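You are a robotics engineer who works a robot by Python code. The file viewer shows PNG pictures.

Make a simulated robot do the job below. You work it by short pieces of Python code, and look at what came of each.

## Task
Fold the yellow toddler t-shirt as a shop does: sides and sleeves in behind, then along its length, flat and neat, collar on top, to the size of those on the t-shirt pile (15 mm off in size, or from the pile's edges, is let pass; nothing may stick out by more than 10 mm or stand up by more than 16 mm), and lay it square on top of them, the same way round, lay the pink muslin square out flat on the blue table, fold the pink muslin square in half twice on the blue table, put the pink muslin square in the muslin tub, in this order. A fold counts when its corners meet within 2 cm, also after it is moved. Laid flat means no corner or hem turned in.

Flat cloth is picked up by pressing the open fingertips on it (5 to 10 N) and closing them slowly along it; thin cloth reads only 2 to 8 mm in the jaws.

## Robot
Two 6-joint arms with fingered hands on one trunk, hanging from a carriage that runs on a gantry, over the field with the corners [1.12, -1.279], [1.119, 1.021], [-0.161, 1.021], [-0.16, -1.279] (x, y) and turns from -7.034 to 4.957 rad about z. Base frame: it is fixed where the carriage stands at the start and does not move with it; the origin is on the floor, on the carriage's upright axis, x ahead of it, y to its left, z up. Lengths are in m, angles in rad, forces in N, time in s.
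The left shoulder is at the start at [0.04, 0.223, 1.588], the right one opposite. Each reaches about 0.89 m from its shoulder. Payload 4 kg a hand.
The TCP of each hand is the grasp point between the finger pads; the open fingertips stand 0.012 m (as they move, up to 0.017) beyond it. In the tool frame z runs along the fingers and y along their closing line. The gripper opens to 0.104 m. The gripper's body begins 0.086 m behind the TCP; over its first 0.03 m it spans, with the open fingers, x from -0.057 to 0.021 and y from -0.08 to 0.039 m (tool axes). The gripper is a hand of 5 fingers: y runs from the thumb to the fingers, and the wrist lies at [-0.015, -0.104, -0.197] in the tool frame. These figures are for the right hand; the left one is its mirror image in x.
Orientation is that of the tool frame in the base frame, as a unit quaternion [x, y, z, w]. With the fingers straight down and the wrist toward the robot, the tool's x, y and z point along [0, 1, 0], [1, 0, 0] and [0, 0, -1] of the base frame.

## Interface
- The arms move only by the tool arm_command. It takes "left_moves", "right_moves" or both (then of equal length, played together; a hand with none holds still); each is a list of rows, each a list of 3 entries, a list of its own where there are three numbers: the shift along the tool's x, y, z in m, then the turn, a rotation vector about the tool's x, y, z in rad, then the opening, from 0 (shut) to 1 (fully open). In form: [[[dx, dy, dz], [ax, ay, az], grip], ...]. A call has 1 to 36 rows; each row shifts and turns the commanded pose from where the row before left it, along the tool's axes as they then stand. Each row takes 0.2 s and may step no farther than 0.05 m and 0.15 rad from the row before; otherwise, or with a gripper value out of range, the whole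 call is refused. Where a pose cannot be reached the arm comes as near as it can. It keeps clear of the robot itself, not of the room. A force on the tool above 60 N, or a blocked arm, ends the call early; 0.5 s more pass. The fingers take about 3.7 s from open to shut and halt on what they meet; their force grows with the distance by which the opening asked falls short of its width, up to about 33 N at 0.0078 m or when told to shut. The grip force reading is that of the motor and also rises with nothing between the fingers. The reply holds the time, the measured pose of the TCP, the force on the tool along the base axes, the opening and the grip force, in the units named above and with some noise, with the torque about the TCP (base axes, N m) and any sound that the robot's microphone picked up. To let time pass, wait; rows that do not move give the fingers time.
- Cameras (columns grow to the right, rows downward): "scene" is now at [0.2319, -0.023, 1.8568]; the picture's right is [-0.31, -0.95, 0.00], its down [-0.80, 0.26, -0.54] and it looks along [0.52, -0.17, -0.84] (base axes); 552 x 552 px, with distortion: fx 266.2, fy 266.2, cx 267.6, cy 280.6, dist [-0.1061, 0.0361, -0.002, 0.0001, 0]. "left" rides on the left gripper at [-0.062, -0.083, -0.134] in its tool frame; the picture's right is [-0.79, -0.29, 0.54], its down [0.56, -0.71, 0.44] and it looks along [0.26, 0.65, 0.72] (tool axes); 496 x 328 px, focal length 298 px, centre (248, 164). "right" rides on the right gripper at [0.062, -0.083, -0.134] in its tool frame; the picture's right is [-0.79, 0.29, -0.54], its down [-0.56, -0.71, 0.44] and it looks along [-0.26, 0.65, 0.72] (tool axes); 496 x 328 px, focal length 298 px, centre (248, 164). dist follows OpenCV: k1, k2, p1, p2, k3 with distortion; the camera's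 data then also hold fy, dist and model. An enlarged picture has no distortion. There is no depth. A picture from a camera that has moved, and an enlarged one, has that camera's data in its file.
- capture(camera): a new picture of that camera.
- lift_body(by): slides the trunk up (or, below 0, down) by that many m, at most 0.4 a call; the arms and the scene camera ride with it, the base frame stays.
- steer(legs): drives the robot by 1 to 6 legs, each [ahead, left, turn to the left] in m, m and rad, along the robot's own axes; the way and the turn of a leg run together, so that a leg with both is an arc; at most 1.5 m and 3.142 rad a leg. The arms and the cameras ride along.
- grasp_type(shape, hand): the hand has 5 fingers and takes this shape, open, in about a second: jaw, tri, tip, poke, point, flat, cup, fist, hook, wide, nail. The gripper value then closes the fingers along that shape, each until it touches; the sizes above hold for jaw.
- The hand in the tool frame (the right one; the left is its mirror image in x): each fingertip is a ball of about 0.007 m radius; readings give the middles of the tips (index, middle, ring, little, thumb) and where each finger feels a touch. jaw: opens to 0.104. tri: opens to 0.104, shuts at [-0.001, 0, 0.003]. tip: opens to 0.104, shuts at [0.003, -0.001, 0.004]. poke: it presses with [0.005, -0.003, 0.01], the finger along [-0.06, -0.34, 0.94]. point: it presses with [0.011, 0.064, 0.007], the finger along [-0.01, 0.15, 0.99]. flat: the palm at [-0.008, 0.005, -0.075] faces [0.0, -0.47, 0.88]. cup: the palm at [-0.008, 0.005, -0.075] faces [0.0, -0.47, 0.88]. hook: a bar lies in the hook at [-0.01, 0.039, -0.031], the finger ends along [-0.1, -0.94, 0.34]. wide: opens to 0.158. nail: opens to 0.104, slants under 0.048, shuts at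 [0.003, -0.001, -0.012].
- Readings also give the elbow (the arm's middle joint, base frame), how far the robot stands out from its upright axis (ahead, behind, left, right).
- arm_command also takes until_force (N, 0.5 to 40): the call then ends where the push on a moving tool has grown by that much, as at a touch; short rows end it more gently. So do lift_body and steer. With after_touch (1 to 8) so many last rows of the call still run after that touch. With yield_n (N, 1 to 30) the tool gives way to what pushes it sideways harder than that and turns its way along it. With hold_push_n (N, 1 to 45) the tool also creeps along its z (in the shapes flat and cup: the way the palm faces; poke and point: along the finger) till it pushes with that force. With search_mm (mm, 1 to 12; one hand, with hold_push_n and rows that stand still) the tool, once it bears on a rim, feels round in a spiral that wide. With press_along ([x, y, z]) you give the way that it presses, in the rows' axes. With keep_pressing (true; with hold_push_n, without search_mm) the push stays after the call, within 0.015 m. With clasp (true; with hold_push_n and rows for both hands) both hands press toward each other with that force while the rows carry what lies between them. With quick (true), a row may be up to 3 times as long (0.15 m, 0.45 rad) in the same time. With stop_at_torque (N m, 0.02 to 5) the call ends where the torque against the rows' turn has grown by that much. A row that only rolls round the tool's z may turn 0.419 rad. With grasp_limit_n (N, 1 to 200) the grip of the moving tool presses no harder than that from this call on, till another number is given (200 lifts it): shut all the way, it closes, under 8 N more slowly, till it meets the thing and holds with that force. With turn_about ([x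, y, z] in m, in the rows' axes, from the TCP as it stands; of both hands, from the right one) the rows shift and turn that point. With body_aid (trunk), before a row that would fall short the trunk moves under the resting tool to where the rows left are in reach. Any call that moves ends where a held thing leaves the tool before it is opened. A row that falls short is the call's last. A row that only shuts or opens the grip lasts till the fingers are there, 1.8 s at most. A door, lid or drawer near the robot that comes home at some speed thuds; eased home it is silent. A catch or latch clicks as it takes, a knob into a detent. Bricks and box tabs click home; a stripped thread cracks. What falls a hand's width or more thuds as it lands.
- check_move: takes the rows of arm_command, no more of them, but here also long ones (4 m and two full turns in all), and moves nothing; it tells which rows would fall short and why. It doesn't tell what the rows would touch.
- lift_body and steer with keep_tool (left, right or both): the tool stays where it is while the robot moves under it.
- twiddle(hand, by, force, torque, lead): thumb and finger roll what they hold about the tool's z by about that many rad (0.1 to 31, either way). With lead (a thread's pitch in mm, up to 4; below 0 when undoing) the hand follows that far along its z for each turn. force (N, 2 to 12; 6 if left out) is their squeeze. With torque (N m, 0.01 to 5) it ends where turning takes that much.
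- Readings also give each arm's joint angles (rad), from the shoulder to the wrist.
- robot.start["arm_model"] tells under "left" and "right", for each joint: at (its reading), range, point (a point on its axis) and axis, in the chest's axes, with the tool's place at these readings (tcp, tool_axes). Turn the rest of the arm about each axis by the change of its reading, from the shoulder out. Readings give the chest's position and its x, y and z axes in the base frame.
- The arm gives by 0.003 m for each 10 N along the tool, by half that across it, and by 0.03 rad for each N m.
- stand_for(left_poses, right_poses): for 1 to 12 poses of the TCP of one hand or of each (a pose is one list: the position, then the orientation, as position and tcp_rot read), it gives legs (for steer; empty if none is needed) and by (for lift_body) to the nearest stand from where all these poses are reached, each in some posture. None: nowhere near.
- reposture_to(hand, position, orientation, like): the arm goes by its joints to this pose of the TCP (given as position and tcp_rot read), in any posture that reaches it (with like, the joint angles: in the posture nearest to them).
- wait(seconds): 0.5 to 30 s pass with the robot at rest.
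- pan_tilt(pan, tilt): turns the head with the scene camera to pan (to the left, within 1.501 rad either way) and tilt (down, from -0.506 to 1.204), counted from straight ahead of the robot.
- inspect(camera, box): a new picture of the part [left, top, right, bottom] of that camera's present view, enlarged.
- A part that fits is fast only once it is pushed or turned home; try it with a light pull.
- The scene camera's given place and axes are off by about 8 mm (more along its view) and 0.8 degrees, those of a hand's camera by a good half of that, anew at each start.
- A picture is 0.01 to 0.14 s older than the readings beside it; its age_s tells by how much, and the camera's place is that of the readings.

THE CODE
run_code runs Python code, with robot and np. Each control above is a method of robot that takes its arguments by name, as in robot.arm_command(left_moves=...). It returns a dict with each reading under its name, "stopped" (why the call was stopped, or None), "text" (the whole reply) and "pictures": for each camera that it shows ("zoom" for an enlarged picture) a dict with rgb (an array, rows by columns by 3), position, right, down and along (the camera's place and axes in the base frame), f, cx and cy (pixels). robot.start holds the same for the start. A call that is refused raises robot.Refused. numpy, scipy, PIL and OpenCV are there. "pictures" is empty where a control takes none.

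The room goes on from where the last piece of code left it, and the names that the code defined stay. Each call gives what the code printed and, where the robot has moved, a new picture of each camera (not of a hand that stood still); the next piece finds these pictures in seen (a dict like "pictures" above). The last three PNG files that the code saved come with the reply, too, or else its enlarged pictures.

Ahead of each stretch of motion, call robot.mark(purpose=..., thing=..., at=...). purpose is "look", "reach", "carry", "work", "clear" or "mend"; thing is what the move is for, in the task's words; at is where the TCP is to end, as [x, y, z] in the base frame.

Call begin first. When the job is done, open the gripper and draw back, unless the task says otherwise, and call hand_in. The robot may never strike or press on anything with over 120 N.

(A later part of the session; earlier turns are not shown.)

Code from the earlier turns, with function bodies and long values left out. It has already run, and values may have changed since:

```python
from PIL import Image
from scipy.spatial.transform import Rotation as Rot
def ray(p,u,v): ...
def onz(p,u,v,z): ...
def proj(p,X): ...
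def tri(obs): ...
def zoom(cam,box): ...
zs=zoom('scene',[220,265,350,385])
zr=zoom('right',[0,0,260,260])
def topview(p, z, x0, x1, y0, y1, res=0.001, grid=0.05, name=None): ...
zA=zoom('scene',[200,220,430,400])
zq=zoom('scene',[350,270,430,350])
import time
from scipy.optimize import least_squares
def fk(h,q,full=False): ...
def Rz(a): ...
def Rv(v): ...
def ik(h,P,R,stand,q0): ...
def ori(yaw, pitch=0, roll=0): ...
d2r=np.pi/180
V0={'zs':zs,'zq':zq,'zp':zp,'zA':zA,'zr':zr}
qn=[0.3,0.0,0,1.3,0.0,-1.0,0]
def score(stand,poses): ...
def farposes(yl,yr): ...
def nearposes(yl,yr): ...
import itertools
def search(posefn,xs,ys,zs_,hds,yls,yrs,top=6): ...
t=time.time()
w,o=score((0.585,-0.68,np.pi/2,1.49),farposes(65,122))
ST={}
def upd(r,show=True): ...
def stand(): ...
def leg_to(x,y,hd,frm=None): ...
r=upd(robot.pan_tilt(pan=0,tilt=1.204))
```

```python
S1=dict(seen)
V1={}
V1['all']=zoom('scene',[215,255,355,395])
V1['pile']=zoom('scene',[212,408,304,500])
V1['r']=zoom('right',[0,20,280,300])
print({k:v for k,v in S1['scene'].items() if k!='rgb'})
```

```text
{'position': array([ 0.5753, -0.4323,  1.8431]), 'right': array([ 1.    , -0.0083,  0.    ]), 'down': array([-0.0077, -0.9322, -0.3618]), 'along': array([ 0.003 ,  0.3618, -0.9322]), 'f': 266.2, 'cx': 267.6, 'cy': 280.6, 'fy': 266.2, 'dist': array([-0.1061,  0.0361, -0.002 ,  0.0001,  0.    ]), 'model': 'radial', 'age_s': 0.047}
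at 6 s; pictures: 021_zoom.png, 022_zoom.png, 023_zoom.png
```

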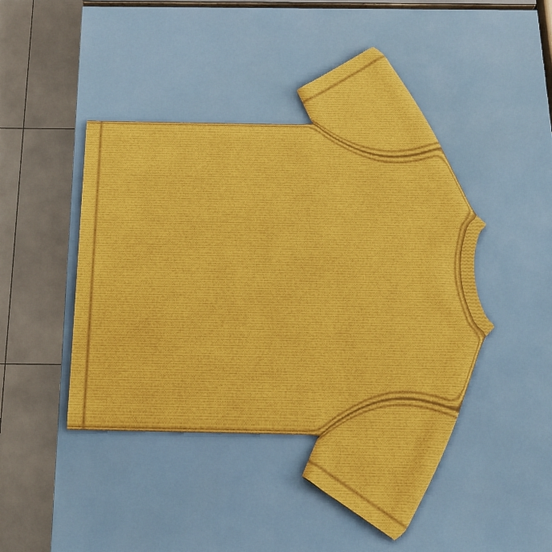

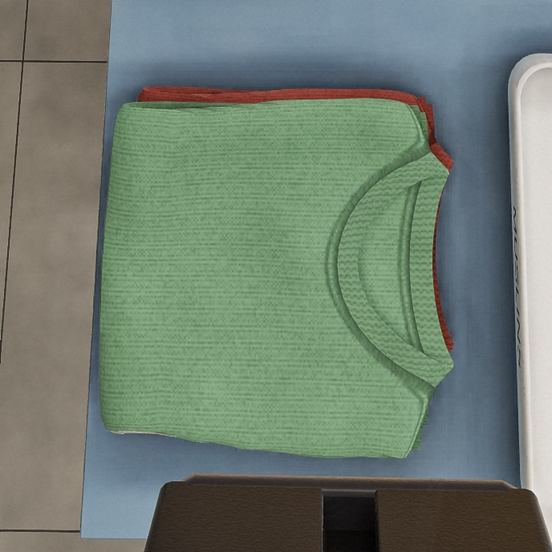

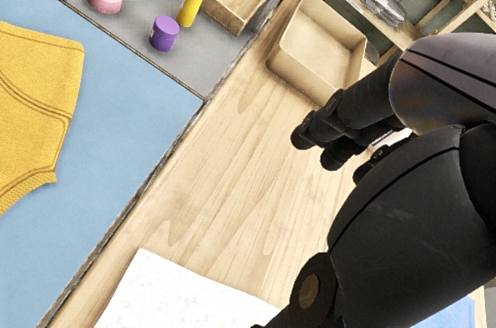

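```python
CAL={'scene':np.zeros(6),'right':np.zeros(6),'left':np.zeros(6)}
def corr(p,cam,c=None):
    c=CAL[cam] if c is None else c
    A=np.array([p['right'],p['down'],p['along']],float).T
    U,_,Vt=np.linalg.svd(A);A=U@Vt
    A2=A@Rv(c[3:]);q=dict(p)
    q['position']=np.array(p['position'])+A@c[:3];q['right'],q['down'],q['along']=A2.T
    return q
OBS=[]
def add(cam,p,d):
    for k,uv in d.items(): OBS.append((cam,p,k,np.array(uv,float)))
add('scene',zs,dict(hemR=(511,391),hemL=(195,486),slRt=(470,103),slRb=(456,179),pitR=(417,176),colR=(274,68),colL=(182,89),pitL=(129,253),slLt=(28,214),slLb=(98,275)))
add('scene',V1['all'],dict(hemL=(87,121),hemR=(67,429),slLt=(375,46),slLb=(297,91),pitL=(314,124),colL=(486,224),colR=(494,328),pitR=(317,436),slRb=(303,476),slRt=(394,540),tabFL=(534,11),tabNL=(82,7)))
add('right',V1['r'],dict(slLt=(82,43),colL=(56,181),tabFL=(203,100),wNL=(139,248)))
add('right',V0['r1'],dict(colR=(248,77),colL=(155,4),slRt=(377,266),slRb=(296,293),pitR=(266,255),wNR=(474,146)))
add('right',V0['r2'],dict(hemR=(153,162)))
add('right',zr,dict(pitL=(39,27)))
add('scene',V0['t6'],dict(wNL=(175,521),wNR=(472,434)))
add('scene',zA,dict(tabFL=(21,203),tabNL=(75,459)))
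add('scene',zq,dict(gColL=(149,137),gColR=(277,100)))
add('scene',V1['pile'],dict(gColL=(449,171),gColR=(453,365)))
ZP={}  # name -> (z, sigma)
SHIRT=['hemR','hemL','slRt','slRb','pitR','colR','colL','pitL','slLt','slLb']
KNOWN={}
def ba(verbose=True):
    names=sorted({o[2] for o in OBS}-set(KNOWN))
    X0=[]
    for n in names:
        ob=[(corr(p,c),*uv) for c,p,k,uv in OBS if k==n]
        X0.append(tri(ob)[0] if len(ob)>1 else onz(*ob[0],0.885))
    cams=['scene','right','left']
    sig={'scene':np.r_[.005,.005,.008,[.008]*3],'right':np.r_[.003,.003,.005,[.005]*3],'left':np.r_[.003,.003,.005,[.005]*3]}
    def f(v):
        C={c:v[6*i:6*i+6] for i,c in enumerate(cams)};X=dict(zip(names,v[18:].reshape(-1,3)));X.update(KNOWN);r=[]
        for c,p,k,uv in OBS:
            d=np.linalg.norm(X[k]-p['position'])
            r+=list((proj(corr(p,c,C[c]),X[k])[0]-uv)/np.hypot(1.0,0.001*p['f']/d))
        for c in cams: r+=list(C[c]/sig[c])
        zz=np.array([X[k][2] for k in SHIRT]);r+=list((zz-zz.mean())/0.001)
        for k,(z,s) in ZP.items(): r.append((X[k][2]-z)/s)
        return np.array(r)
    s=least_squares(f,np.r_[np.concatenate([CAL[c] for c in cams]),np.ravel(X0)],x_scale=0.01)
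    for i,c in enumerate(cams): CAL[c]=s.x[6*i:6*i+6]
    X=dict(zip(names,s.x[18:].reshape(-1,3)))
    cov=np.linalg.inv(s.jac.T@s.jac);sd=np.sqrt(np.diag(cov))
    if verbose:
        print('rms',np.sqrt(np.mean(s.fun**2)),'max',np.abs(s.fun).max());print(CAL)
        for i,n in enumerate(names): print(n,X[n],sd[18+3*i:21+3*i])
    return X
X=ba()
```

```text
rms 0.5399296339003012 max 1.8941940456223694
{'scene': array([-0.004 ,  0.0002, -0.0021,  0.0008, -0.0064, -0.0152]), 'right': array([ 0.001 , -0.0026,  0.0092, -0.0007, -0.0005,  0.009 ]), 'left': array([ 0.,  0., -0., -0.,  0.,  0.])}
colL [ 0.8402 -0.1852  0.8779] [0.0014 0.0011 0.0053]
colR [ 0.8375 -0.2844  0.8783] [0.0018 0.0013 0.0054]
gColL [ 0.6393 -0.5994  0.9265] [0.002  0.0029 0.0061]
gColR [ 0.6388 -0.6896  0.9309] [0.0023 0.0035 0.0063]
hemL [ 0.4475 -0.0817  0.8782] [0.0014 0.0013 0.0053]
hemR [ 0.4443 -0.3778  0.8781] [0.0012 0.0018 0.0053]
pitL [ 0.6748 -0.0834  0.8775] [0.0012 0.001  0.0053]
pitR [ 0.671  -0.3822  0.8785] [0.0014 0.0016 0.0053]
slLb [ 0.6601 -0.0482  0.8783] [0.0013 0.0012 0.0053]
slLt [0.7416 0.0023 0.8788] [0.0012 0.0013 0.0053]
slRb [ 0.6567 -0.4173  0.8785] [0.0015 0.0018 0.0053]
slRt [ 0.7348 -0.468   0.8785] [0.0018 0.002  0.0053]
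tabFL [0.9141 0.048  0.8741] [0.002  0.0024 0.0059]
tabNL [0.4348 0.0498 0.8709] [0.0018 0.0021 0.0068]
wNL [ 0.957  -0.2085  0.8821] [0.0022 0.0015 0.006 ]
wNR [ 0.9779 -0.5063  0.8805] [0.0051 0.003  0.0069]
at 6 s; pictures: none, as the robot has not moved
```

```python
topview(corr(V1['pile'],'scene'),0.924,0.40,0.70,-0.80,-0.50,res=0.0004,grid=0.02,name='a.png')
topview(corr(zq,'scene'),0.924,0.40,0.70,-0.80,-0.50,res=0.0004,grid=0.02,name='b.png')
topview(corr(V1['all'],'scene'),0.878,0.40,0.92,-0.52,0.06,res=0.0007,grid=0.05,name='c.png')
```

```text
at 6 s; pictures: a.png, b.png, c.png
```

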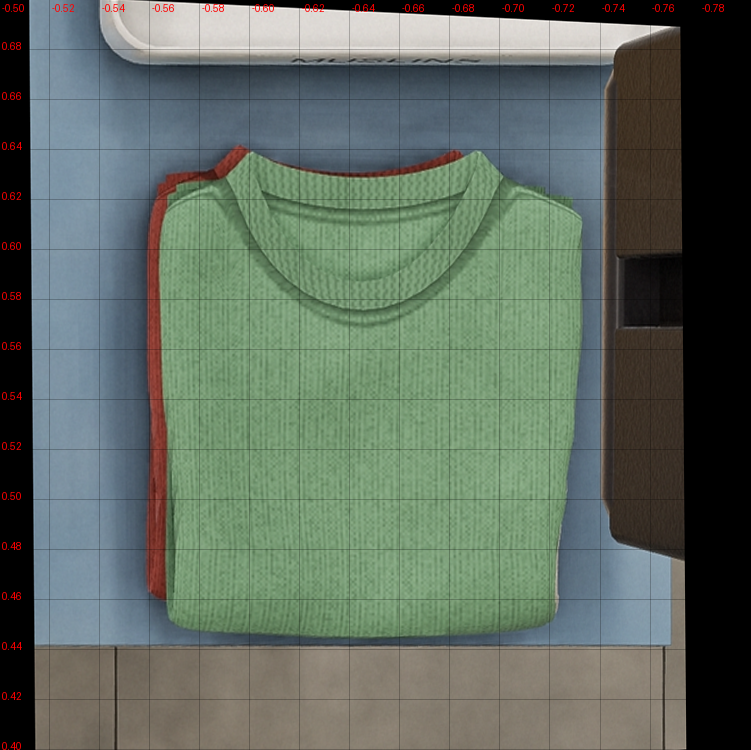

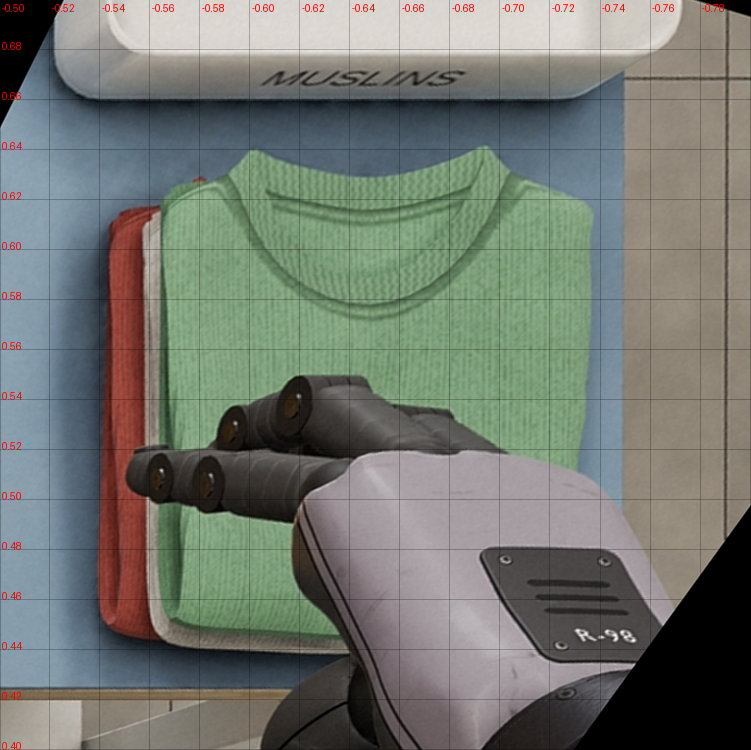

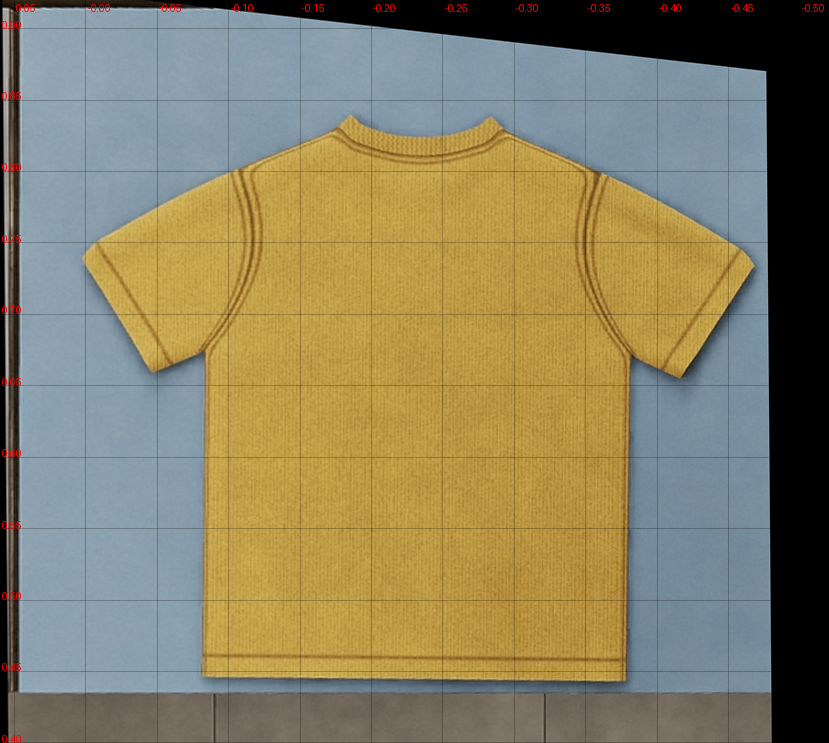

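```python
from scipy.spatial.transform import Slerp
from scipy.interpolate import PchipInterpolator
GR={'left':1.0,'right':1.0}
def pose(h): return np.array(ST[h+'_position'],float),Rot.from_quat(ST[h+'_tcp_rot']).as_matrix()
def dense(h,wps,start=None,N=400):
    # wps: list of (pos,R,grip); smooth path through them
    P0,R0_=pose(h) if start is None else start[:2]
    pts=[(P0,R0_,GR[h] if start is None else start[2])]+[(np.array(p,float),R,g) for p,R,g in wps]
    s=[0]
    for a,b in zip(pts[:-1],pts[1:]):
        s.append(s[-1]+max(np.linalg.norm(b[0]-a[0]),0.25*Rot.from_matrix(b[1]@a[1].T).magnitude(),0.1*abs(b[2]-a[2]),1e-4))
    s=np.array(s)/s[-1]
    fp=PchipInterpolator(s,np.array([p[0] for p in pts]));fr=Slerp(s,Rot.from_matrix([p[1] for p in pts]))
    return lambda u:(fp(u),fr(min(max(u,0),1)).as_matrix(),float(np.interp(u,s,[p[2] for p in pts])))
def ease(u,k=0.5): return (1-k)*u+k*(3*u*u-2*u**3)
def sample(f,n,k=0.5): return [f(ease((i+1)/n,k)) for i in range(n)]
def torows(h,seq,start=None):
    P,R=pose(h) if start is None else start[:2];rows=[]
    for p,r,g in seq:
        rows.append([[float(v) for v in R.T@(np.array(p)-P)],[float(v) for v in Rot.from_matrix(R.T@r).as_rotvec()],float(min(max(g,0),1))]);P,R=np.array(p,float),r
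    return rows
def rowsok(rows,v,w): return all(np.linalg.norm(a)<=v and np.linalg.norm(b)<=w for a,b,g in rows)
def plan(paths,v=0.04,w=0.13,nmin=2,k=0.5):
    fs={h:dense(h,wp) for h,wp in paths.items()}
    for n in range(nmin,150):
        seqs={h:sample(f,n,k) for h,f in fs.items()}
        if all(rowsok(torows(h,s),v,w) for h,s in seqs.items()): return seqs
def iktrace(seqs,st=None,q0=None,verbose=True):
    st=st or stand();out={}
    for h,s in seqs.items():
        q=np.array(ST[h+'_joint angles'] if q0 is None else q0[h]);E=[];Q=[q];M=[]
        for p,r,g in s:
            q,e,m=ik(h,p,r,st,q);E.append(e);Q.append(q);M.append(m)
        Q=np.array(Q);out[h]=Q
        if verbose: print(h,'n',len(s),'maxerr %.4f at %d'%(max(E),np.argmax(E)),'margin %.2f at %d'%(min(M),np.argmin(M)),'maxdq %.2f'%np.abs(np.diff(Q,axis=0))[(0 if q0 is None else 1):].max(),'min|q6| %.2f'%np.abs(Q[:,5]).min(),'min elbow %.2f'%Q[:,3].min(),'end',Q[-1].round(2))
    return out
def check(seqs):
    r=robot.check_move(**{h+'_moves':torows(h,s)[:36] for h,s in seqs.items()});print(r['text'])
def run(seqs,show=True,**kw):
    rows={h:torows(h,s) for h,s in seqs.items()};n=len(next(iter(rows.values())))
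    for i in range(0,n,36):
        r=robot.arm_command(**{h+'_moves':x[i:i+36] for h,x in rows.items()},**kw)
        upd(r,show and (i+36>=n or r['stopped'] is not None))
        for h in rows: GR[h]=rows[h][i:i+36][-1][2]
        if r['stopped']: break
    return r
def extra(r):
    for l in r['text'].split('\n'):
        if not any(l.startswith(a) for a in('time_s','left_pos','right_pos','left_tcp','right_tcp','left_contact_force:','right_contact_force:','left_ft','right_ft','left_grip','right_grip','left_shape','right_shape','left_joint','right_joint','left_elbow','right_elbow','trunk travel','robot x','stands out','chest','head pan')): print('   |',l)
ZT=0.874
nC=np.array([-0.527,0.850,0]);E=np.array([0.709,-0.018,0])
pR=E-0.030*nC
hoverR=(pR+[0,0,0.915],ori(121.8*d2r),0.39)
hoverL=(np.array([0.47,-0.125,0.97]),ori(68*d2r),0.35)
st=(0.5728,-0.6526,1.56,1.4877)
sv=dict(ST)
for h in('left','right'): ST[h+'_position']=list(np.array(ST[h+'_position'])-[0,0,0.1])
sq=plan({'right':[(hoverR[0]+[0.03,-0.03,0.07],ori(118*d2r),0.45),hoverR],'left':[hoverL]})
iktrace(sq,st);ST.update(sv)
print(ik('right',pR+[0,0,0.885],hoverR[1],st,qn))
```

```text
right n 14 maxerr 0.0000 at 10 margin 0.28 at 13 maxdq 0.47 min|q6| 0.68 min elbow 0.96 end [ 0.49 -0.12  0.    0.96  0.26 -0.9  -0.64]
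left n 14 maxerr 0.0000 at 13 margin 0.08 at 13 maxdq 0.06 min|q6| 1.01 min elbow 1.27 end [ 0.16 -0.33  0.    1.54 -0.08 -1.1  -0.41]
(array([ 0.5341, -0.1148,  0.    ,  0.7931,  0.3048, -0.785 , -0.6922]), np.float64(3.4177681034230276e-11), np.float64(0.28667364118496286))
at 6 s; pictures: none, as the robot has not moved
```

```python
robot.mark(purpose='reach',thing='far sleeve and hem corner of the yellow t-shirt',at=[float(v) for v in pR+[0,0,0.885]])
upd(robot.lift_body(by=-0.10))
sq=plan({'right':[(hoverR[0]+[0.03,-0.03,0.07],ori(118*d2r),0.45),hoverR],'left':[hoverL]},v=0.035)
check(sq)
r=run(sq);extra(r)
```

```text
t 8.2 stop None robot [0.5728, -0.6526, 1.56] chest z 1.4878
  left [0.1526, -0.0562, 0.9937] F [0.2, -0.2, 0.4] w 0.1037 gf 0.0 q [0.37, 0.34, 0.0, 1.272, 0.386, -1.014, -0.113]
  right [1.0005, -0.2812, 1.0795] F [-0.1, -0.4, -0.1] w 0.1037 gf 0.1 q [-0.737, 1.281, 0.0, 2.175, 0.291, -0.677, 1.047]
left hand would fall short: row 12, 13, 14, 15 (row 12: the arm would meet the robot's body; short by 0.01 m and 0.017 rad; the last pose is in reach with the trunk moved by 0.05 m; with body_aid the robot looks for a place from which the rows are in reach)
left fingertips at the last pose, as now bent (base frame): [[0.502, -0.074, 0.967], [0.483, -0.066, 0.966], [0.464, -0.058, 0.97], [0.44, -0.053, 0.988], [0.449, -0.179, 0.968]]
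right fingertips at the last pose, as now bent (base frame): [[0.685, 0.0, 0.912], [0.702, 0.012, 0.911], [0.72, 0.023, 0.915], [0.743, 0.032, 0.933], [0.756, -0.094, 0.913]]
t 11.0 stop None robot [0.5728, -0.6526, 1.56] chest z 1.4879
  left [0.4128, -0.1119, 0.9742] F [-0.2, -0.3, 0.5] w 0.046 gf 0.0 q [0.183, -0.197, 0.0, 1.553, 0.003, -1.119, -0.333]
  right [0.7464, -0.0667, 0.9735] F [-0.5, -0.3, -0.3] w 0.0419 gf 0.0 q [0.361, -0.112, 0.0, 1.342, 0.209, -1.138, -0.539]
   | left_fingertips: [[-0.0079, 0.0304, 0.0041], [0.0101, 0.0311, 0.0025], [0.0281, 0.0311, 0.0003], [0.0503, 0.0304, -0.0121], [-0.0003, -0.0262, 0.002]]
   | left hand out of reach, approached as far as the arm can: row 12 (row 12: the arm would meet the robot's body; short by 0.01 m and 0.017 rad)
   | right_fingertips: [[0.0084, 0.0277, 0.0043], [-0.0107, 0.0278, 0.0041], [-0.0287, 0.0303, -0.0007], [-0.0491, 0.034, -0.0122], [-0.0005, -0.0249, 0.0023]]
   | left joints allow a turn about the tool's z of: [1.92, 0.0]
   | right joints allow a turn about the tool's z of: [0.349, -1.222]
at 11 s; pictures: scene, right, left
```

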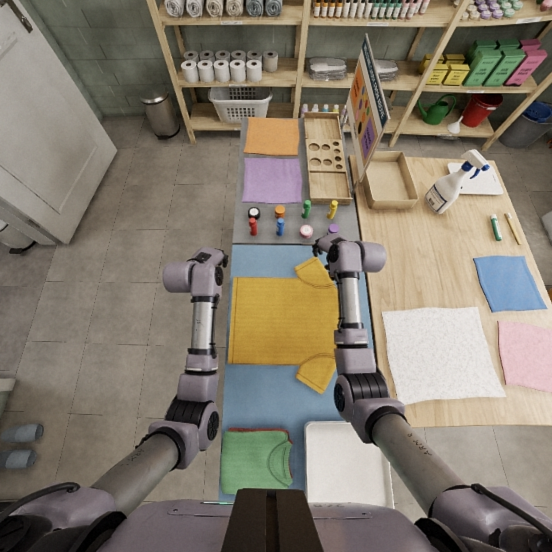

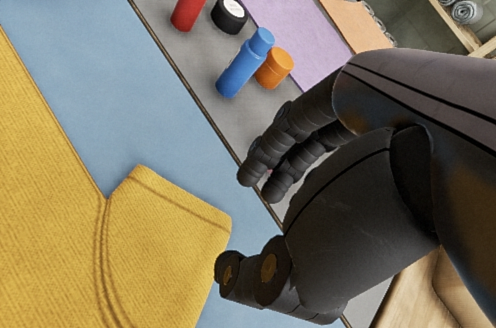

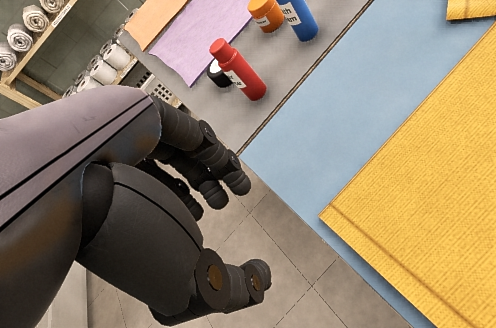

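```python
S2=dict(seen)
def fkw(h,q,st=None):
    x,y,hd,z=st or stand();p,R=fk(h,q);return Rz(hd)@p+[x,y,z],Rz(hd)@R
def chk(seqs):
    r=robot.check_move(**{h+'_moves':torows(h,s)[:36] for h,s in seqs.items()})
    return [l for l in r['text'].split('\n') if 'fingertips' not in l]
import re
qc=np.array(ST['left_joint angles'])
for q1 in [-0.6,-0.4,-0.2,0,0.2,0.4,0.6,0.8,1.0]:
    seq=[];qa=np.array([q1,0.05,0,1.6 if q1<0.3 else 1.0,0,-1.1,-0.3]);q2s=np.arange(0.05,-0.41,-0.025)
    for u in np.linspace(0.2,1,5):
        qq=qc*(1-u)+qa*u;qq[1]=0.05;seq.append((*fkw('left',qq),0.4))
    for q2 in q2s:
        qa[1]=q2;seq.append((*fkw('left',qa),0.4))
    t=chk({'left':seq});m=re.search(r'row (\d+)',t[0])
    print(q1,(q2s[int(m.group(1))-6] if m else None),t[0][:150])
add('right',S2['right'],dict(slLt=(232,217),slLb=(138,164),pitL=(106,199)))
add('left',S2['left'],dict(hemL=(320,217),slLb=(447,21),tabNL=(240,158)))
X=ba()
```

```text
-0.6 -0.2 left hand would fall short: row 16, 17, 18, 19, 20, 21, 22, 23, 24 (row 16: the arm would meet the robot's body; short by 0.015 m and 0.035 rad; anoth
-0.4 -0.2 left hand would fall short: row 16, 17, 18, 19, 20, 21, 22, 23, 24 (row 16: the arm would meet the robot's body; short by 0.006 m and 0.017 rad; anoth
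-0.2 -0.22500000000000003 left hand would fall short: row 17, 18, 19, 20, 21, 22, 23, 24 (row 17: the arm would meet the robot's body; short by 0.015 m and 0.017 rad; another p
0 -0.22500000000000003 left hand would fall short: row 17, 18, 19, 20, 21, 22, 23, 24 (row 17: the arm would meet the robot's body; short by 0.014 m and 0.017 rad; another p
0.2 -0.22500000000000003 left hand would fall short: row 17, 18, 19, 20, 21, 22, 23, 24 (row 17: the arm would meet the robot's body; short by 0.016 m and 0.035 rad; another p
0.4 -0.25000000000000006 left hand would fall short: row 18, 19, 20, 21, 22, 23, 24 (row 18: the arm would meet the robot's body; short by 0.015 m and 0.017 rad; another postu
0.6 -0.325 left hand would fall short: row 21, 22, 23, 24 (row 21: the arm would meet the robot's body; short by 0.015 m and 0.017 rad; another posture of the ar
0.8 -0.4 left hand would fall short: row 24 (row 24: the arm would meet the robot's body; short by 0.021 m and 0.035 rad; another posture of the arm reaches th
1.0 None every row is in reach
rms 0.5731104853954928 max 2.5037630376860895
{'scene': array([-0.004 ,  0.0024, -0.0017, -0.0003, -0.0069, -0.02  ]), 'right': array([ 0.0015,  0.0001,  0.0122, -0.0027, -0.0037,  0.0049]), 'left': array([ 0.0007, -0.0036, -0.002 ,  0.0032,  0.0011,  0.0008])}
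colL [ 0.8419 -0.1852  0.8689] [0.0012 0.001  0.0032]
colR [ 0.84   -0.285   0.8692] [0.0015 0.0013 0.0033]
gColL [ 0.6418 -0.6033  0.9181] [0.0017 0.0024 0.0046]
gColR [ 0.6418 -0.6942  0.9226] [0.0019 0.0029 0.0049]
hemL [ 0.4459 -0.0829  0.8691] [0.0011 0.0011 0.0033]
hemR [ 0.4444 -0.3808  0.8691] [0.0011 0.0012 0.0033]
pitL [ 0.6752 -0.0832  0.8685] [0.001  0.0008 0.0033]
pitR [ 0.6728 -0.3842  0.8696] [0.0012 0.0013 0.0033]
slLb [ 0.6597 -0.0474  0.8695] [0.0011 0.001  0.0032]
slLt [0.7414 0.0034 0.8698] [0.0012 0.0012 0.0032]
slRb [ 0.6586 -0.4197  0.8696] [0.0012 0.0014 0.0033]
slRt [ 0.7375 -0.4705  0.8695] [0.0015 0.0016 0.0033]
tabFL [0.9157 0.0505 0.8646] [0.0019 0.0022 0.0041]
tabNL [0.4329 0.05   0.861 ] [0.0014 0.002  0.0042]
wNL [ 0.96   -0.208   0.8723] [0.0018 0.0014 0.004 ]
wNR [ 0.9832 -0.5085  0.8703] [0.0046 0.0028 0.0051]
at 11 s; pictures: scene
```

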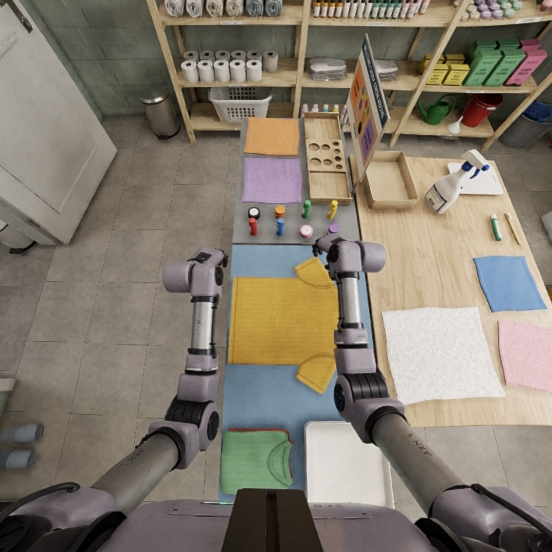

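```python
def q2lim(q1): return np.interp(q1,[-1.2,-0.6,-0.2,0.2,0.4,0.6,0.8,1.0],[-0.15,-0.175,-0.195,-0.197,-0.225,-0.295,-0.37,-0.40])
_ik0=ik
def ik(h,P,R,stand_,q0):
    q,e,m=_ik0(h,P,R,stand_,q0)
    return q,e,min(m,q[1]-q2lim(q[0]))
def safe_run(seqs,**kw):
    t=chk(seqs)
    if not all('every row is in reach' in l or 'would fall short' not in l for l in t):
        print('NOT RUN',t);raise RuntimeError('short')
    return run(seqs,**kw)
def down_to_touch(hs,dist=0.03,step=0.003,f=2.5,dirn=(0,0,-1),**kw):
    n=int(np.ceil(dist/step));seqs={}
    for h in hs:
        P,R=pose(h);seqs[h]=[(P+np.array(dirn)*step*(i+1),R,GR[h]) for i in range(n)]
    return run(seqs,until_force=f,**kw)
E=np.array([0.7087,-0.0169,0]);pR=E-0.030*nC
GR['right']=0.39;GR['left']=0.44
sq=plan({'right':[(pR+[0.004,-0.002,0.925],ori(121.8*d2r),0.39),(pR+[0,0,0.897],ori(121.8*d2r),0.39)]},v=0.025)
safe_run(sq)
r=down_to_touch(['right'],0.03);extra(r)
```

```text
t 12.4 stop None robot [0.5728, -0.6526, 1.56] chest z 1.4879
  left [0.4131, -0.1114, 0.9744] F [0.0, -0.2, 0.4] w 0.0469 gf 0.0 q [0.183, -0.197, 0.0, 1.553, 0.003, -1.119, -0.332]
  right [0.7251, -0.041, 0.8969] F [0.1, 0.0, 0.3] w 0.0414 gf 0.0 q [0.517, -0.117, 0.0, 0.859, 0.284, -0.831, -0.667]
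t 14.9 stop stopped in row 10 (right hand): the force on the tool changed by as much as was asked; the commanded pose now lies on the row's line, as far along as the tool got robot [0.5728, -0.6526, 1.56] chest z 1.4878
  left [0.4131, -0.1114, 0.9743] F [-0.2, -0.1, 0.3] w 0.0469 gf 0.1 q [0.185, -0.195, 0.0, 1.553, 0.003, -1.119, -0.332]
  right [0.725, -0.0407, 0.8738] F [0.2, -0.2, 1.4] w 0.0414 gf 0.0 q [0.567, -0.11, 0.0, 0.7, 0.328, -0.724, -0.714]
   | left_fingertips: [[-0.0078, 0.0309, 0.0038], [0.0097, 0.0311, 0.0046], [0.0281, 0.0311, 0.0003], [0.0503, 0.0304, -0.0121], [-0.0002, -0.0306, 0.0033]]
   | right_fingertips: [[0.0087, 0.0275, 0.0043], [-0.0107, 0.0278, 0.0041], [-0.0283, 0.028, 0.0002], [-0.0489, 0.0286, -0.0115], [-0.0004, -0.0279, 0.0028]]
   | right joints allow a turn about the tool's z of: [1.222, -0.175]
   | stopped in row 10 (right hand): the force on the tool changed by as much as was asked; the commanded pose now lies on the row's line, as far along as the tool got
at 15 s; pictures: scene, right
```

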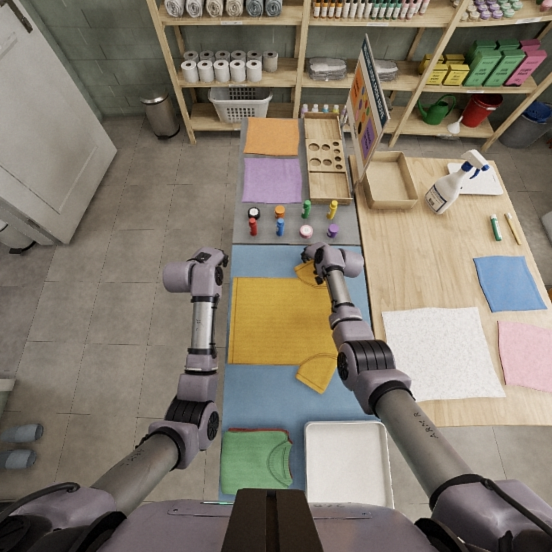

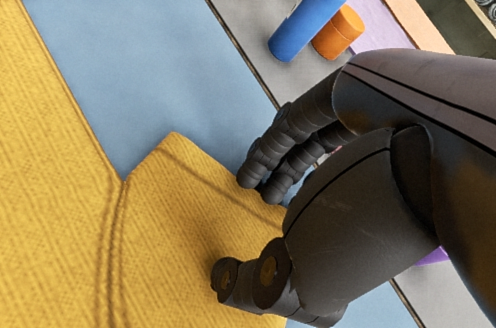

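```python
S3=dict(seen)
z3=zoom('right',[130,100,370,328])
def pinch(spec,push=7,step=0.045,pre=2,post=2,**kw):
    # spec: hand -> total shift (base frame) made while closing
    seqs={};n=max(int(np.ceil((GR[h]-0.12)/step)) for h in spec)
    for h,sh in spec.items():
        P,R=pose(h);g0=GR[h];s=[(P,R,g0)]*pre
        for i in range(n):
            g=g0+(0.12-g0)*(i+1)/n;s.append((P+np.array(sh)*(g0-g)/g0,R,g))
        s+=[(P+np.array(sh),R,0.0)]*(1+post);seqs[h]=s
    return run(seqs,hold_push_n=push,**kw)
robot.mark(purpose='work',thing='far sleeve of the yellow t-shirt',at=[0.73,-0.05,0.874])
r=pinch({'right':-0.010*nC},pre=3);extra(r)
z4=zoom('right',[130,100,370,328])
```

```text
t 19.8 stop None robot [0.5728, -0.6526, 1.56] chest z 1.4879
  left [0.413, -0.1107, 0.9747] F [0.1, -0.3, 0.2] w 0.0469 gf 0.1 q [0.185, -0.195, 0.0, 1.553, 0.003, -1.119, -0.332]
  right [0.7301, -0.0462, 0.8733] F [-1.3, 1.3, 8.8] w 0.0 gf 22.4 q [0.529, -0.103, 0.0, 0.763, 0.333, -0.745, -0.717]
   | left_mean force: [0.11, -0.2, 0.19]
   | left_fingertips: [[-0.0078, 0.0309, 0.0038], [0.0097, 0.0311, 0.0046], [0.0281, 0.0311, 0.0003], [0.0503, 0.0304, -0.0121], [-0.0002, -0.0306, 0.0033]]
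   | right_mean force: [-1.15, 0.62, 9.32]
   | right_fingertips: [[0.0056, 0.007, 0.0056], [-0.0107, 0.0016, 0.0044], [-0.0258, -0.0017, -0.0002], [-0.0427, 0.0011, -0.0129], [0.0004, -0.0057, 0.0025]]
   | right joints allow a turn about the tool's z of: [1.396, -0.349]
at 20 s; pictures: scene, right, 042_zoom.png, 044_zoom.png
```

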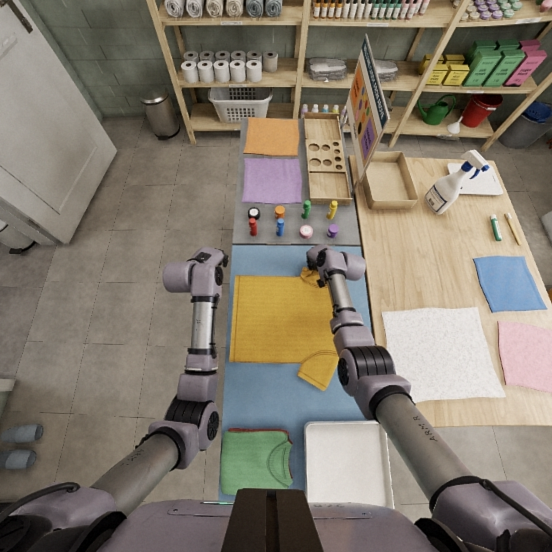

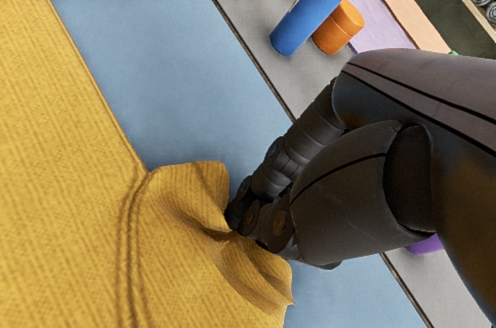

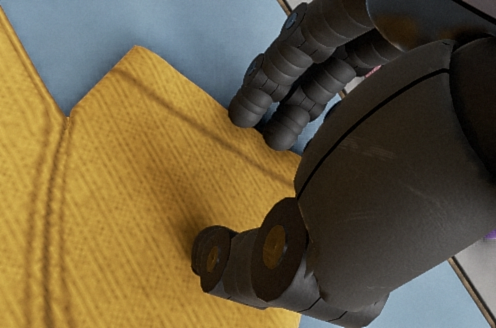

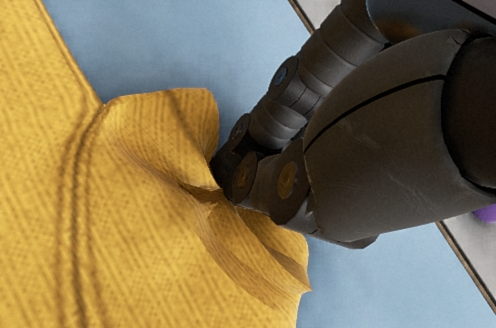

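```python
ZT=0.860
for k in SHIRT: ZP[k]=(0.8635,0.003)
add('right',z3,dict(slLb=(136,45),pitL=(68,118)))
X=ba()
za=zoom('right',[170,170,320,320]);Image.fromarray(za['rgb']).save('b.png')
zb=zoom('scene',[215,245,365,395])
topview(corr(zb,'scene'),0.8635,0.40,0.92,-0.52,0.06,res=0.0007,grid=0.05,name='a.png')
Image.fromarray(robot.capture(camera='left')['pictures']['left']['rgb']).save('c.png')
```

```text
rms 0.5894914751022569 max 2.7204958634520784
{'scene': array([-0.0043,  0.0032, -0.0013, -0.0011, -0.0065, -0.0195]), 'right': array([-0.0012,  0.0022,  0.0136, -0.0039, -0.0009,  0.0041]), 'left': array([ 0.0023, -0.002 ,  0.0001,  0.0016,  0.0019,  0.0015])}
colL [ 0.8429 -0.1858  0.8638] [0.0011 0.001  0.0012]
colR [ 0.8412 -0.2859  0.8639] [0.0014 0.0012 0.0012]
gColL [ 0.642  -0.6055  0.913 ] [0.0017 0.002  0.0035]
gColR [ 0.6419 -0.697   0.9173] [0.0019 0.0024 0.0038]
hemL [ 0.4455 -0.0826  0.8639] [0.0011 0.0011 0.0012]
hemR [ 0.4438 -0.3818  0.8639] [0.0011 0.0011 0.0013]
pitL [ 0.6762 -0.0829  0.8631] [0.0009 0.0008 0.0012]
pitR [ 0.6733 -0.3854  0.8643] [0.0011 0.0011 0.0012]
slLb [ 0.6601 -0.0471  0.8645] [0.0009 0.001  0.0012]
slLt [0.7423 0.0037 0.8646] [0.001  0.0011 0.0012]
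slRb [ 0.659  -0.4211  0.8643] [0.0012 0.0011 0.0012]
slRt [ 0.7382 -0.4722  0.8642] [0.0014 0.0013 0.0012]
tabFL [0.9171 0.0507 0.86  ] [0.0017 0.0022 0.0031]
tabNL [0.4325 0.0506 0.8563] [0.0014 0.002  0.0032]
wNL [ 0.9609 -0.2087  0.8678] [0.0016 0.0014 0.0029]
wNR [ 0.9841 -0.5102  0.8659] [0.0045 0.0025 0.0041]
at 20 s; pictures: b.png, a.png, c.png
```

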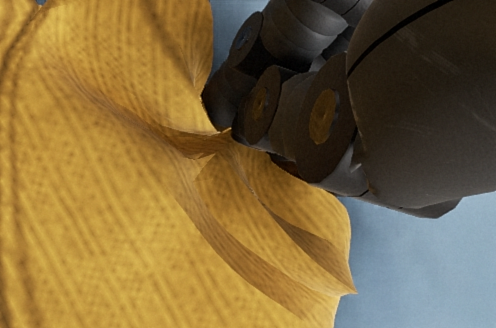

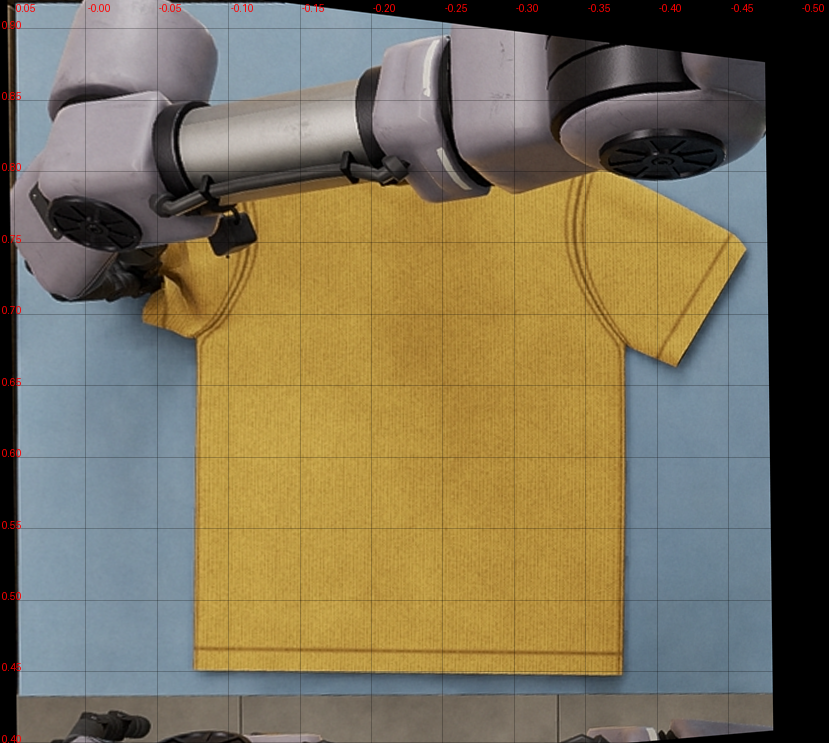

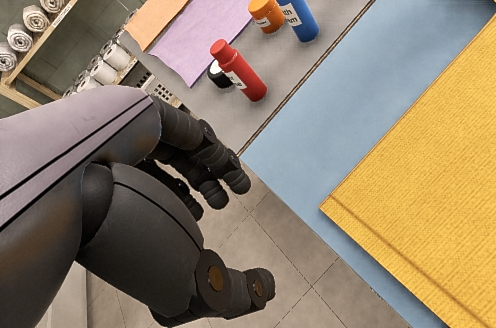

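```python
P,R=pose('right')
sq=plan({'right':[(P+[0,-0.002,0.015],R,0),(P+[0,-0.012,0.04],R,0)]},v=0.012)
r=safe_run(sq);extra(r)
za=zoom('right',[130,120,370,328])
zb=zoom('scene',[275,240,365,330])
```

```text
t 21.7 stop None robot [0.5728, -0.6526, 1.56] chest z 1.4878
  left [0.4131, -0.1115, 0.9745] F [-0.2, -0.2, 0.3] w 0.0469 gf 0.1 q [0.185, -0.195, 0.0, 1.553, 0.003, -1.119, -0.332]
  right [0.7304, -0.0616, 0.9088] F [0.2, -0.1, 0.0] w 0.0 gf 15.5 q [0.414, -0.117, 0.0, 1.061, 0.265, -0.925, -0.646]
   | left_fingertips: [[-0.0078, 0.0309, 0.0038], [0.0097, 0.0311, 0.0046], [0.0281, 0.0311, 0.0003], [0.0503, 0.0304, -0.0121], [-0.0002, -0.0306, 0.0033]]
   | right_fingertips: [[0.0061, 0.0045, 0.0049], [-0.0103, 0.0035, 0.0041], [-0.0261, 0.0035, 0.0], [-0.0439, 0.0045, -0.0134], [-0.0009, 0.0009, 0.0007]]
   | right joints allow a turn about the tool's z of: [0.349, -0.698]
at 22 s; pictures: scene, right, 051_zoom.png, 052_zoom.png
```

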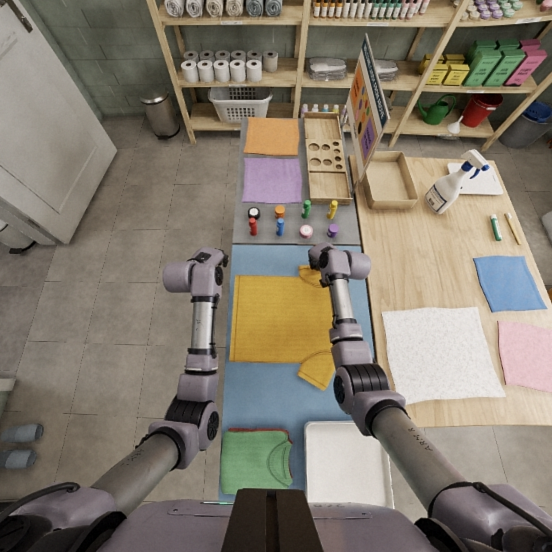

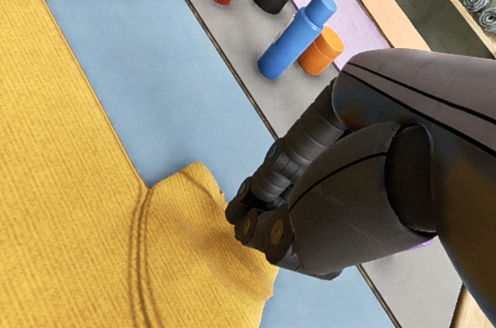

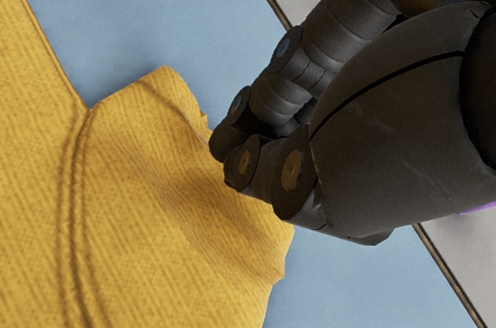

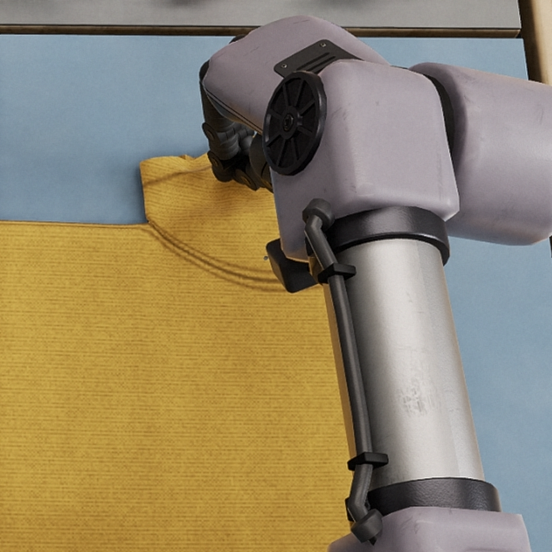

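```python
print(tri([(corr(za,'right'),167,66),(corr(zb,'scene'),141,160)]))
print(tri([(corr(za,'right'),88,110),(corr(zb,'scene'),146,222)]))
print(tri([(corr(za,'right'),205,113),(corr(zb,'scene'),187,155)]))
topview(corr(seen['right'],'right'),0.8635,0.62,0.85,-0.15,0.05,res=0.0004,grid=0.02,name='a.png')
zc=zoom('right',[180,160,310,310]);Image.fromarray(zc['rgb']).resize((992,656),Image.LANCZOS).save('b.png')
zl=zoom('left',[400,0,496,80]);Image.fromarray(zl['rgb']).save('c.png')
print(r['text'])
```

```text
(array([ 0.6782, -0.039 ,  0.867 ]), [np.float64(0.00030076365403418896), np.float64(0.00030076365403413014)])
(array([ 0.681 , -0.0765,  0.8599]), [np.float64(0.0005178850337676257), np.float64(0.0005178850337676626)])
(array([ 0.7049, -0.0378,  0.8719]), [np.float64(0.000687719179652034), np.float64(0.0006877191796521639)])
time_s: 21.7
left_position: [0.4131, -0.1115, 0.9745]
left_tcp_rot: [0.156, 0.988, 0.001, -0.001]
left_contact_force: [-0.2, -0.2, 0.3]
left_ft_torque: [0.01, -0.01, 0.0]
left_gripper_width: 0.0469
left_grip_force: 0.1
left_shape: jaw
left_fingertips: [[-0.0078, 0.0309, 0.0038], [0.0097, 0.0311, 0.0046], [0.0281, 0.0311, 0.0003], [0.0503, 0.0304, -0.0121], [-0.0002, -0.0306, 0.0033]]
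left_joint angles: [0.185, -0.195, 0.0, 1.553, 0.003, -1.119, -0.332]
left_elbow: [0.419, -0.519, 1.162]
right_position: [0.7304, -0.0616, 0.9088]
right_tcp_rot: [-0.273, 0.962, 0.002, 0.0]
right_contact_force: [0.2, -0.1, 0.0]
right_ft_torque: [0.02, 0.02, 0.0]
right_gripper_width: 0.0
right_grip_force: 15.5
right_shape: jaw
right_fingertips: [[0.0061, 0.0045, 0.0049], [-0.0103, 0.0035, 0.0041], [-0.0261, 0.0035, 0.0], [-0.0439, 0.0045, -0.0134], [-0.0009, 0.0009, 0.0007]]
right_joint angles: [0.414, -0.117, 0.0, 1.061, 0.265, -0.925, -0.646]
right_elbow: [0.758, -0.448, 1.187]
right joints allow a turn about the tool's z of: [0.349, -0.698]
trunk travel left (down, up): [-0.661, 0.139]
robot x, y, heading: [0.5728, -0.6526, 1.56]
stands out: [0.64, 0.09, 0.29, 0.28]
chest position: [0.5735, -0.6519, 1.4878]
chest axes: [[0.008, 1.0, 0.0], [-1.0, 0.008, 0.0], [0.0, 0.0, 1.0]]
head pan, tilt: [0.0, 1.201]
at 22 s; pictures: a.png, b.png, c.png
```

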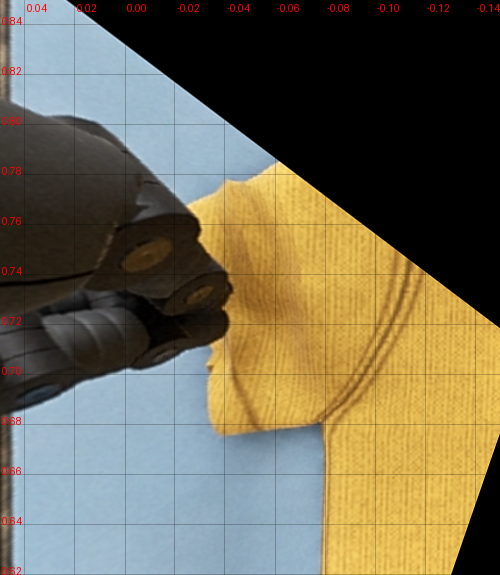

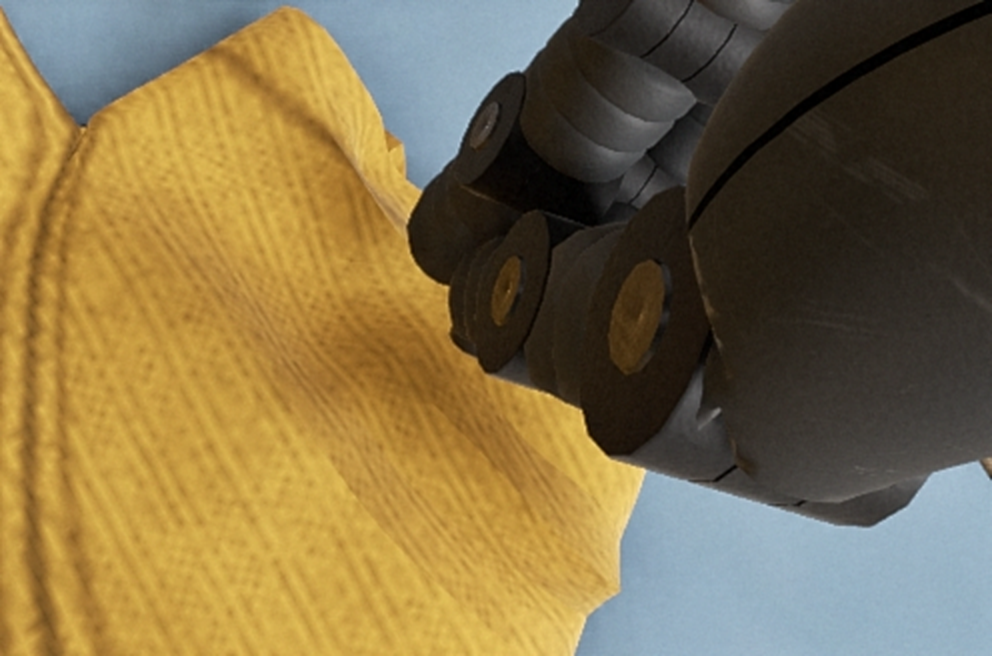

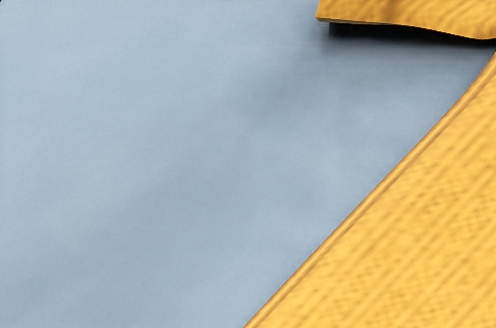

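```python
robot.mark(purpose='mend',thing='far sleeve of the yellow t-shirt',at=[0.728,-0.056,0.874])
Rr=ori(112*d2r);c=np.array([0.728,-0.056,0])
print(ik('right',c+[0,0,0.874],Rr,stand(),ST['right_joint angles']))
P,R=pose('right')
sq={'right':[(P+(c+[0,0,0.905]-P)*u,Slerp([0,1],Rot.from_matrix([R,Rr]))(u).as_matrix(),0.6) for u in np.linspace(0.1,1,10)]+[(c+[0,0,z],Rr,0.6) for z in (0.897,0.889,0.884)]}
safe_run(sq)
r=down_to_touch(['right'],0.018,f=3);extra(r)
za=zoom('right',[130,80,370,328])
```

```text
(array([ 0.4542, -0.1419,  0.    ,  0.8545,  0.1434, -0.7094, -0.4521]), np.float64(3.277004285537775e-13), np.float64(0.10204615850274687))
t 24.9 stop None robot [0.5728, -0.6526, 1.56] chest z 1.4878
  left [0.4131, -0.1116, 0.9743] F [-0.2, -0.5, 0.3] w 0.0469 gf 0.1 q [0.185, -0.195, 0.0, 1.553, 0.003, -1.119, -0.332]
  right [0.7277, -0.0564, 0.8836] F [0.2, 0.0, 0.1] w 0.0621 gf 0.1 q [0.431, -0.143, 0.0, 0.923, 0.14, -0.754, -0.449]
t 26.6 stop stopped in row 6 (right hand): the force on the tool changed by as much as was asked; the commanded pose now lies on the row's line, as far along as the tool got robot [0.5728, -0.6526, 1.56] chest z 1.4878
  left [0.4131, -0.1115, 0.9743] F [-0.3, -0.3, 0.2] w 0.0469 gf 0.0 q [0.185, -0.195, 0.0, 1.553, 0.003, -1.119, -0.332]
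  right [0.7279, -0.0555, 0.8725] F [0.1, -0.1, 1.6] w 0.0614 gf 0.1 q [0.454, -0.14, 0.0, 0.85, 0.15, -0.705, -0.457]
   | left_fingertips: [[-0.0078, 0.0309, 0.0038], [0.0097, 0.0311, 0.0046], [0.0281, 0.0311, 0.0003], [0.0503, 0.0304, -0.0121], [-0.0002, -0.0306, 0.0033]]
   | right_fingertips: [[0.0093, 0.0383, 0.0041], [-0.0094, 0.0385, 0.0034], [-0.0292, 0.0398, 0.0002], [-0.0509, 0.0382, -0.0119], [0.0001, -0.04, 0.0033]]
   | right joints allow a turn about the tool's z of: [1.222, -0.524]
   | stopped in row 6 (right hand): the force on the tool changed by as much as was asked; the commanded pose now lies on the row's line, as far along as the tool got
at 27 s; pictures: scene, right, 059_zoom.png
```

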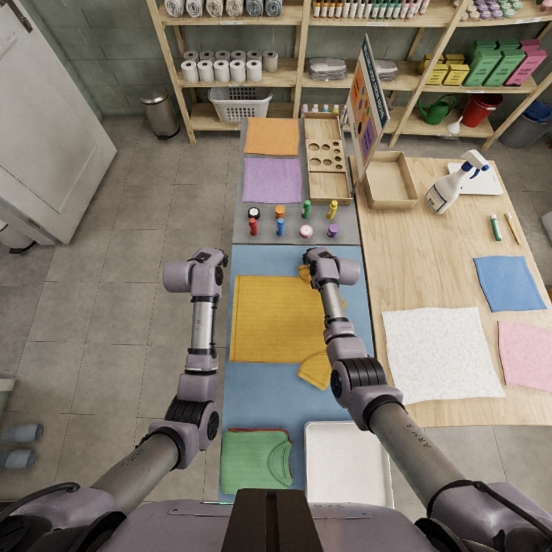

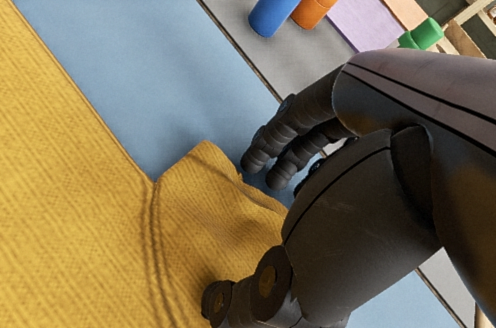

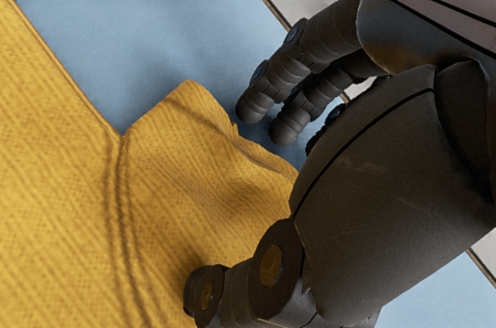

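```python
def gather(spec,g1,push=7,step=0.04,pre=3,post=1,**kw):
    seqs={};n=max(int(np.ceil((GR[h]-g1)/step-1e-6)) for h in spec)
    for h,sh in spec.items():
        P,R=pose(h);g0=GR[h];s=[(P,R,g0)]*pre
        for i in range(n):
            u=(i+1)/n;s.append((P+np.array(sh)*u,R,g0+(g1-g0)*u))
        s+=[s[-1]]*post;seqs[h]=s
    return run(seqs,hold_push_n=push,**kw)
P,R=pose('right')
r=gather({'right':-0.016*R[:,1]*[1,1,0]},0.15);extra(r)
za=zoom('right',[150,120,350,328]);zb=zoom('scene',[275,240,365,330])
```

```text
t 30.3 stop None robot [0.5728, -0.6526, 1.56] chest z 1.4877
  left [0.413, -0.1114, 0.9744] F [-0.1, -0.4, 0.3] w 0.0469 gf 0.0 q [0.185, -0.195, 0.0, 1.553, 0.003, -1.119, -0.332]
  right [0.7335, -0.07, 0.8706] F [-0.2, -0.4, 2.4] w 0.014 gf 9.0 q [0.396, -0.134, 0.0, 0.939, 0.15, -0.74, -0.461]
   | left_fingertips: [[-0.0078, 0.0309, 0.0038], [0.0097, 0.0311, 0.0046], [0.0281, 0.0311, 0.0003], [0.0503, 0.0304, -0.0121], [-0.0002, -0.0306, 0.0033]]
   | right_fingertips: [[0.0061, 0.0093, 0.0028], [-0.0099, 0.011, 0.0034], [-0.0271, 0.0092, 0.0003], [-0.0452, 0.0095, -0.0125], [0.0013, -0.0071, -0.0001]]
   | right joints allow a turn about the tool's z of: [0.349, -0.698]
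at 31 s; pictures: scene, right, 062_zoom.png, 063_zoom.png
```

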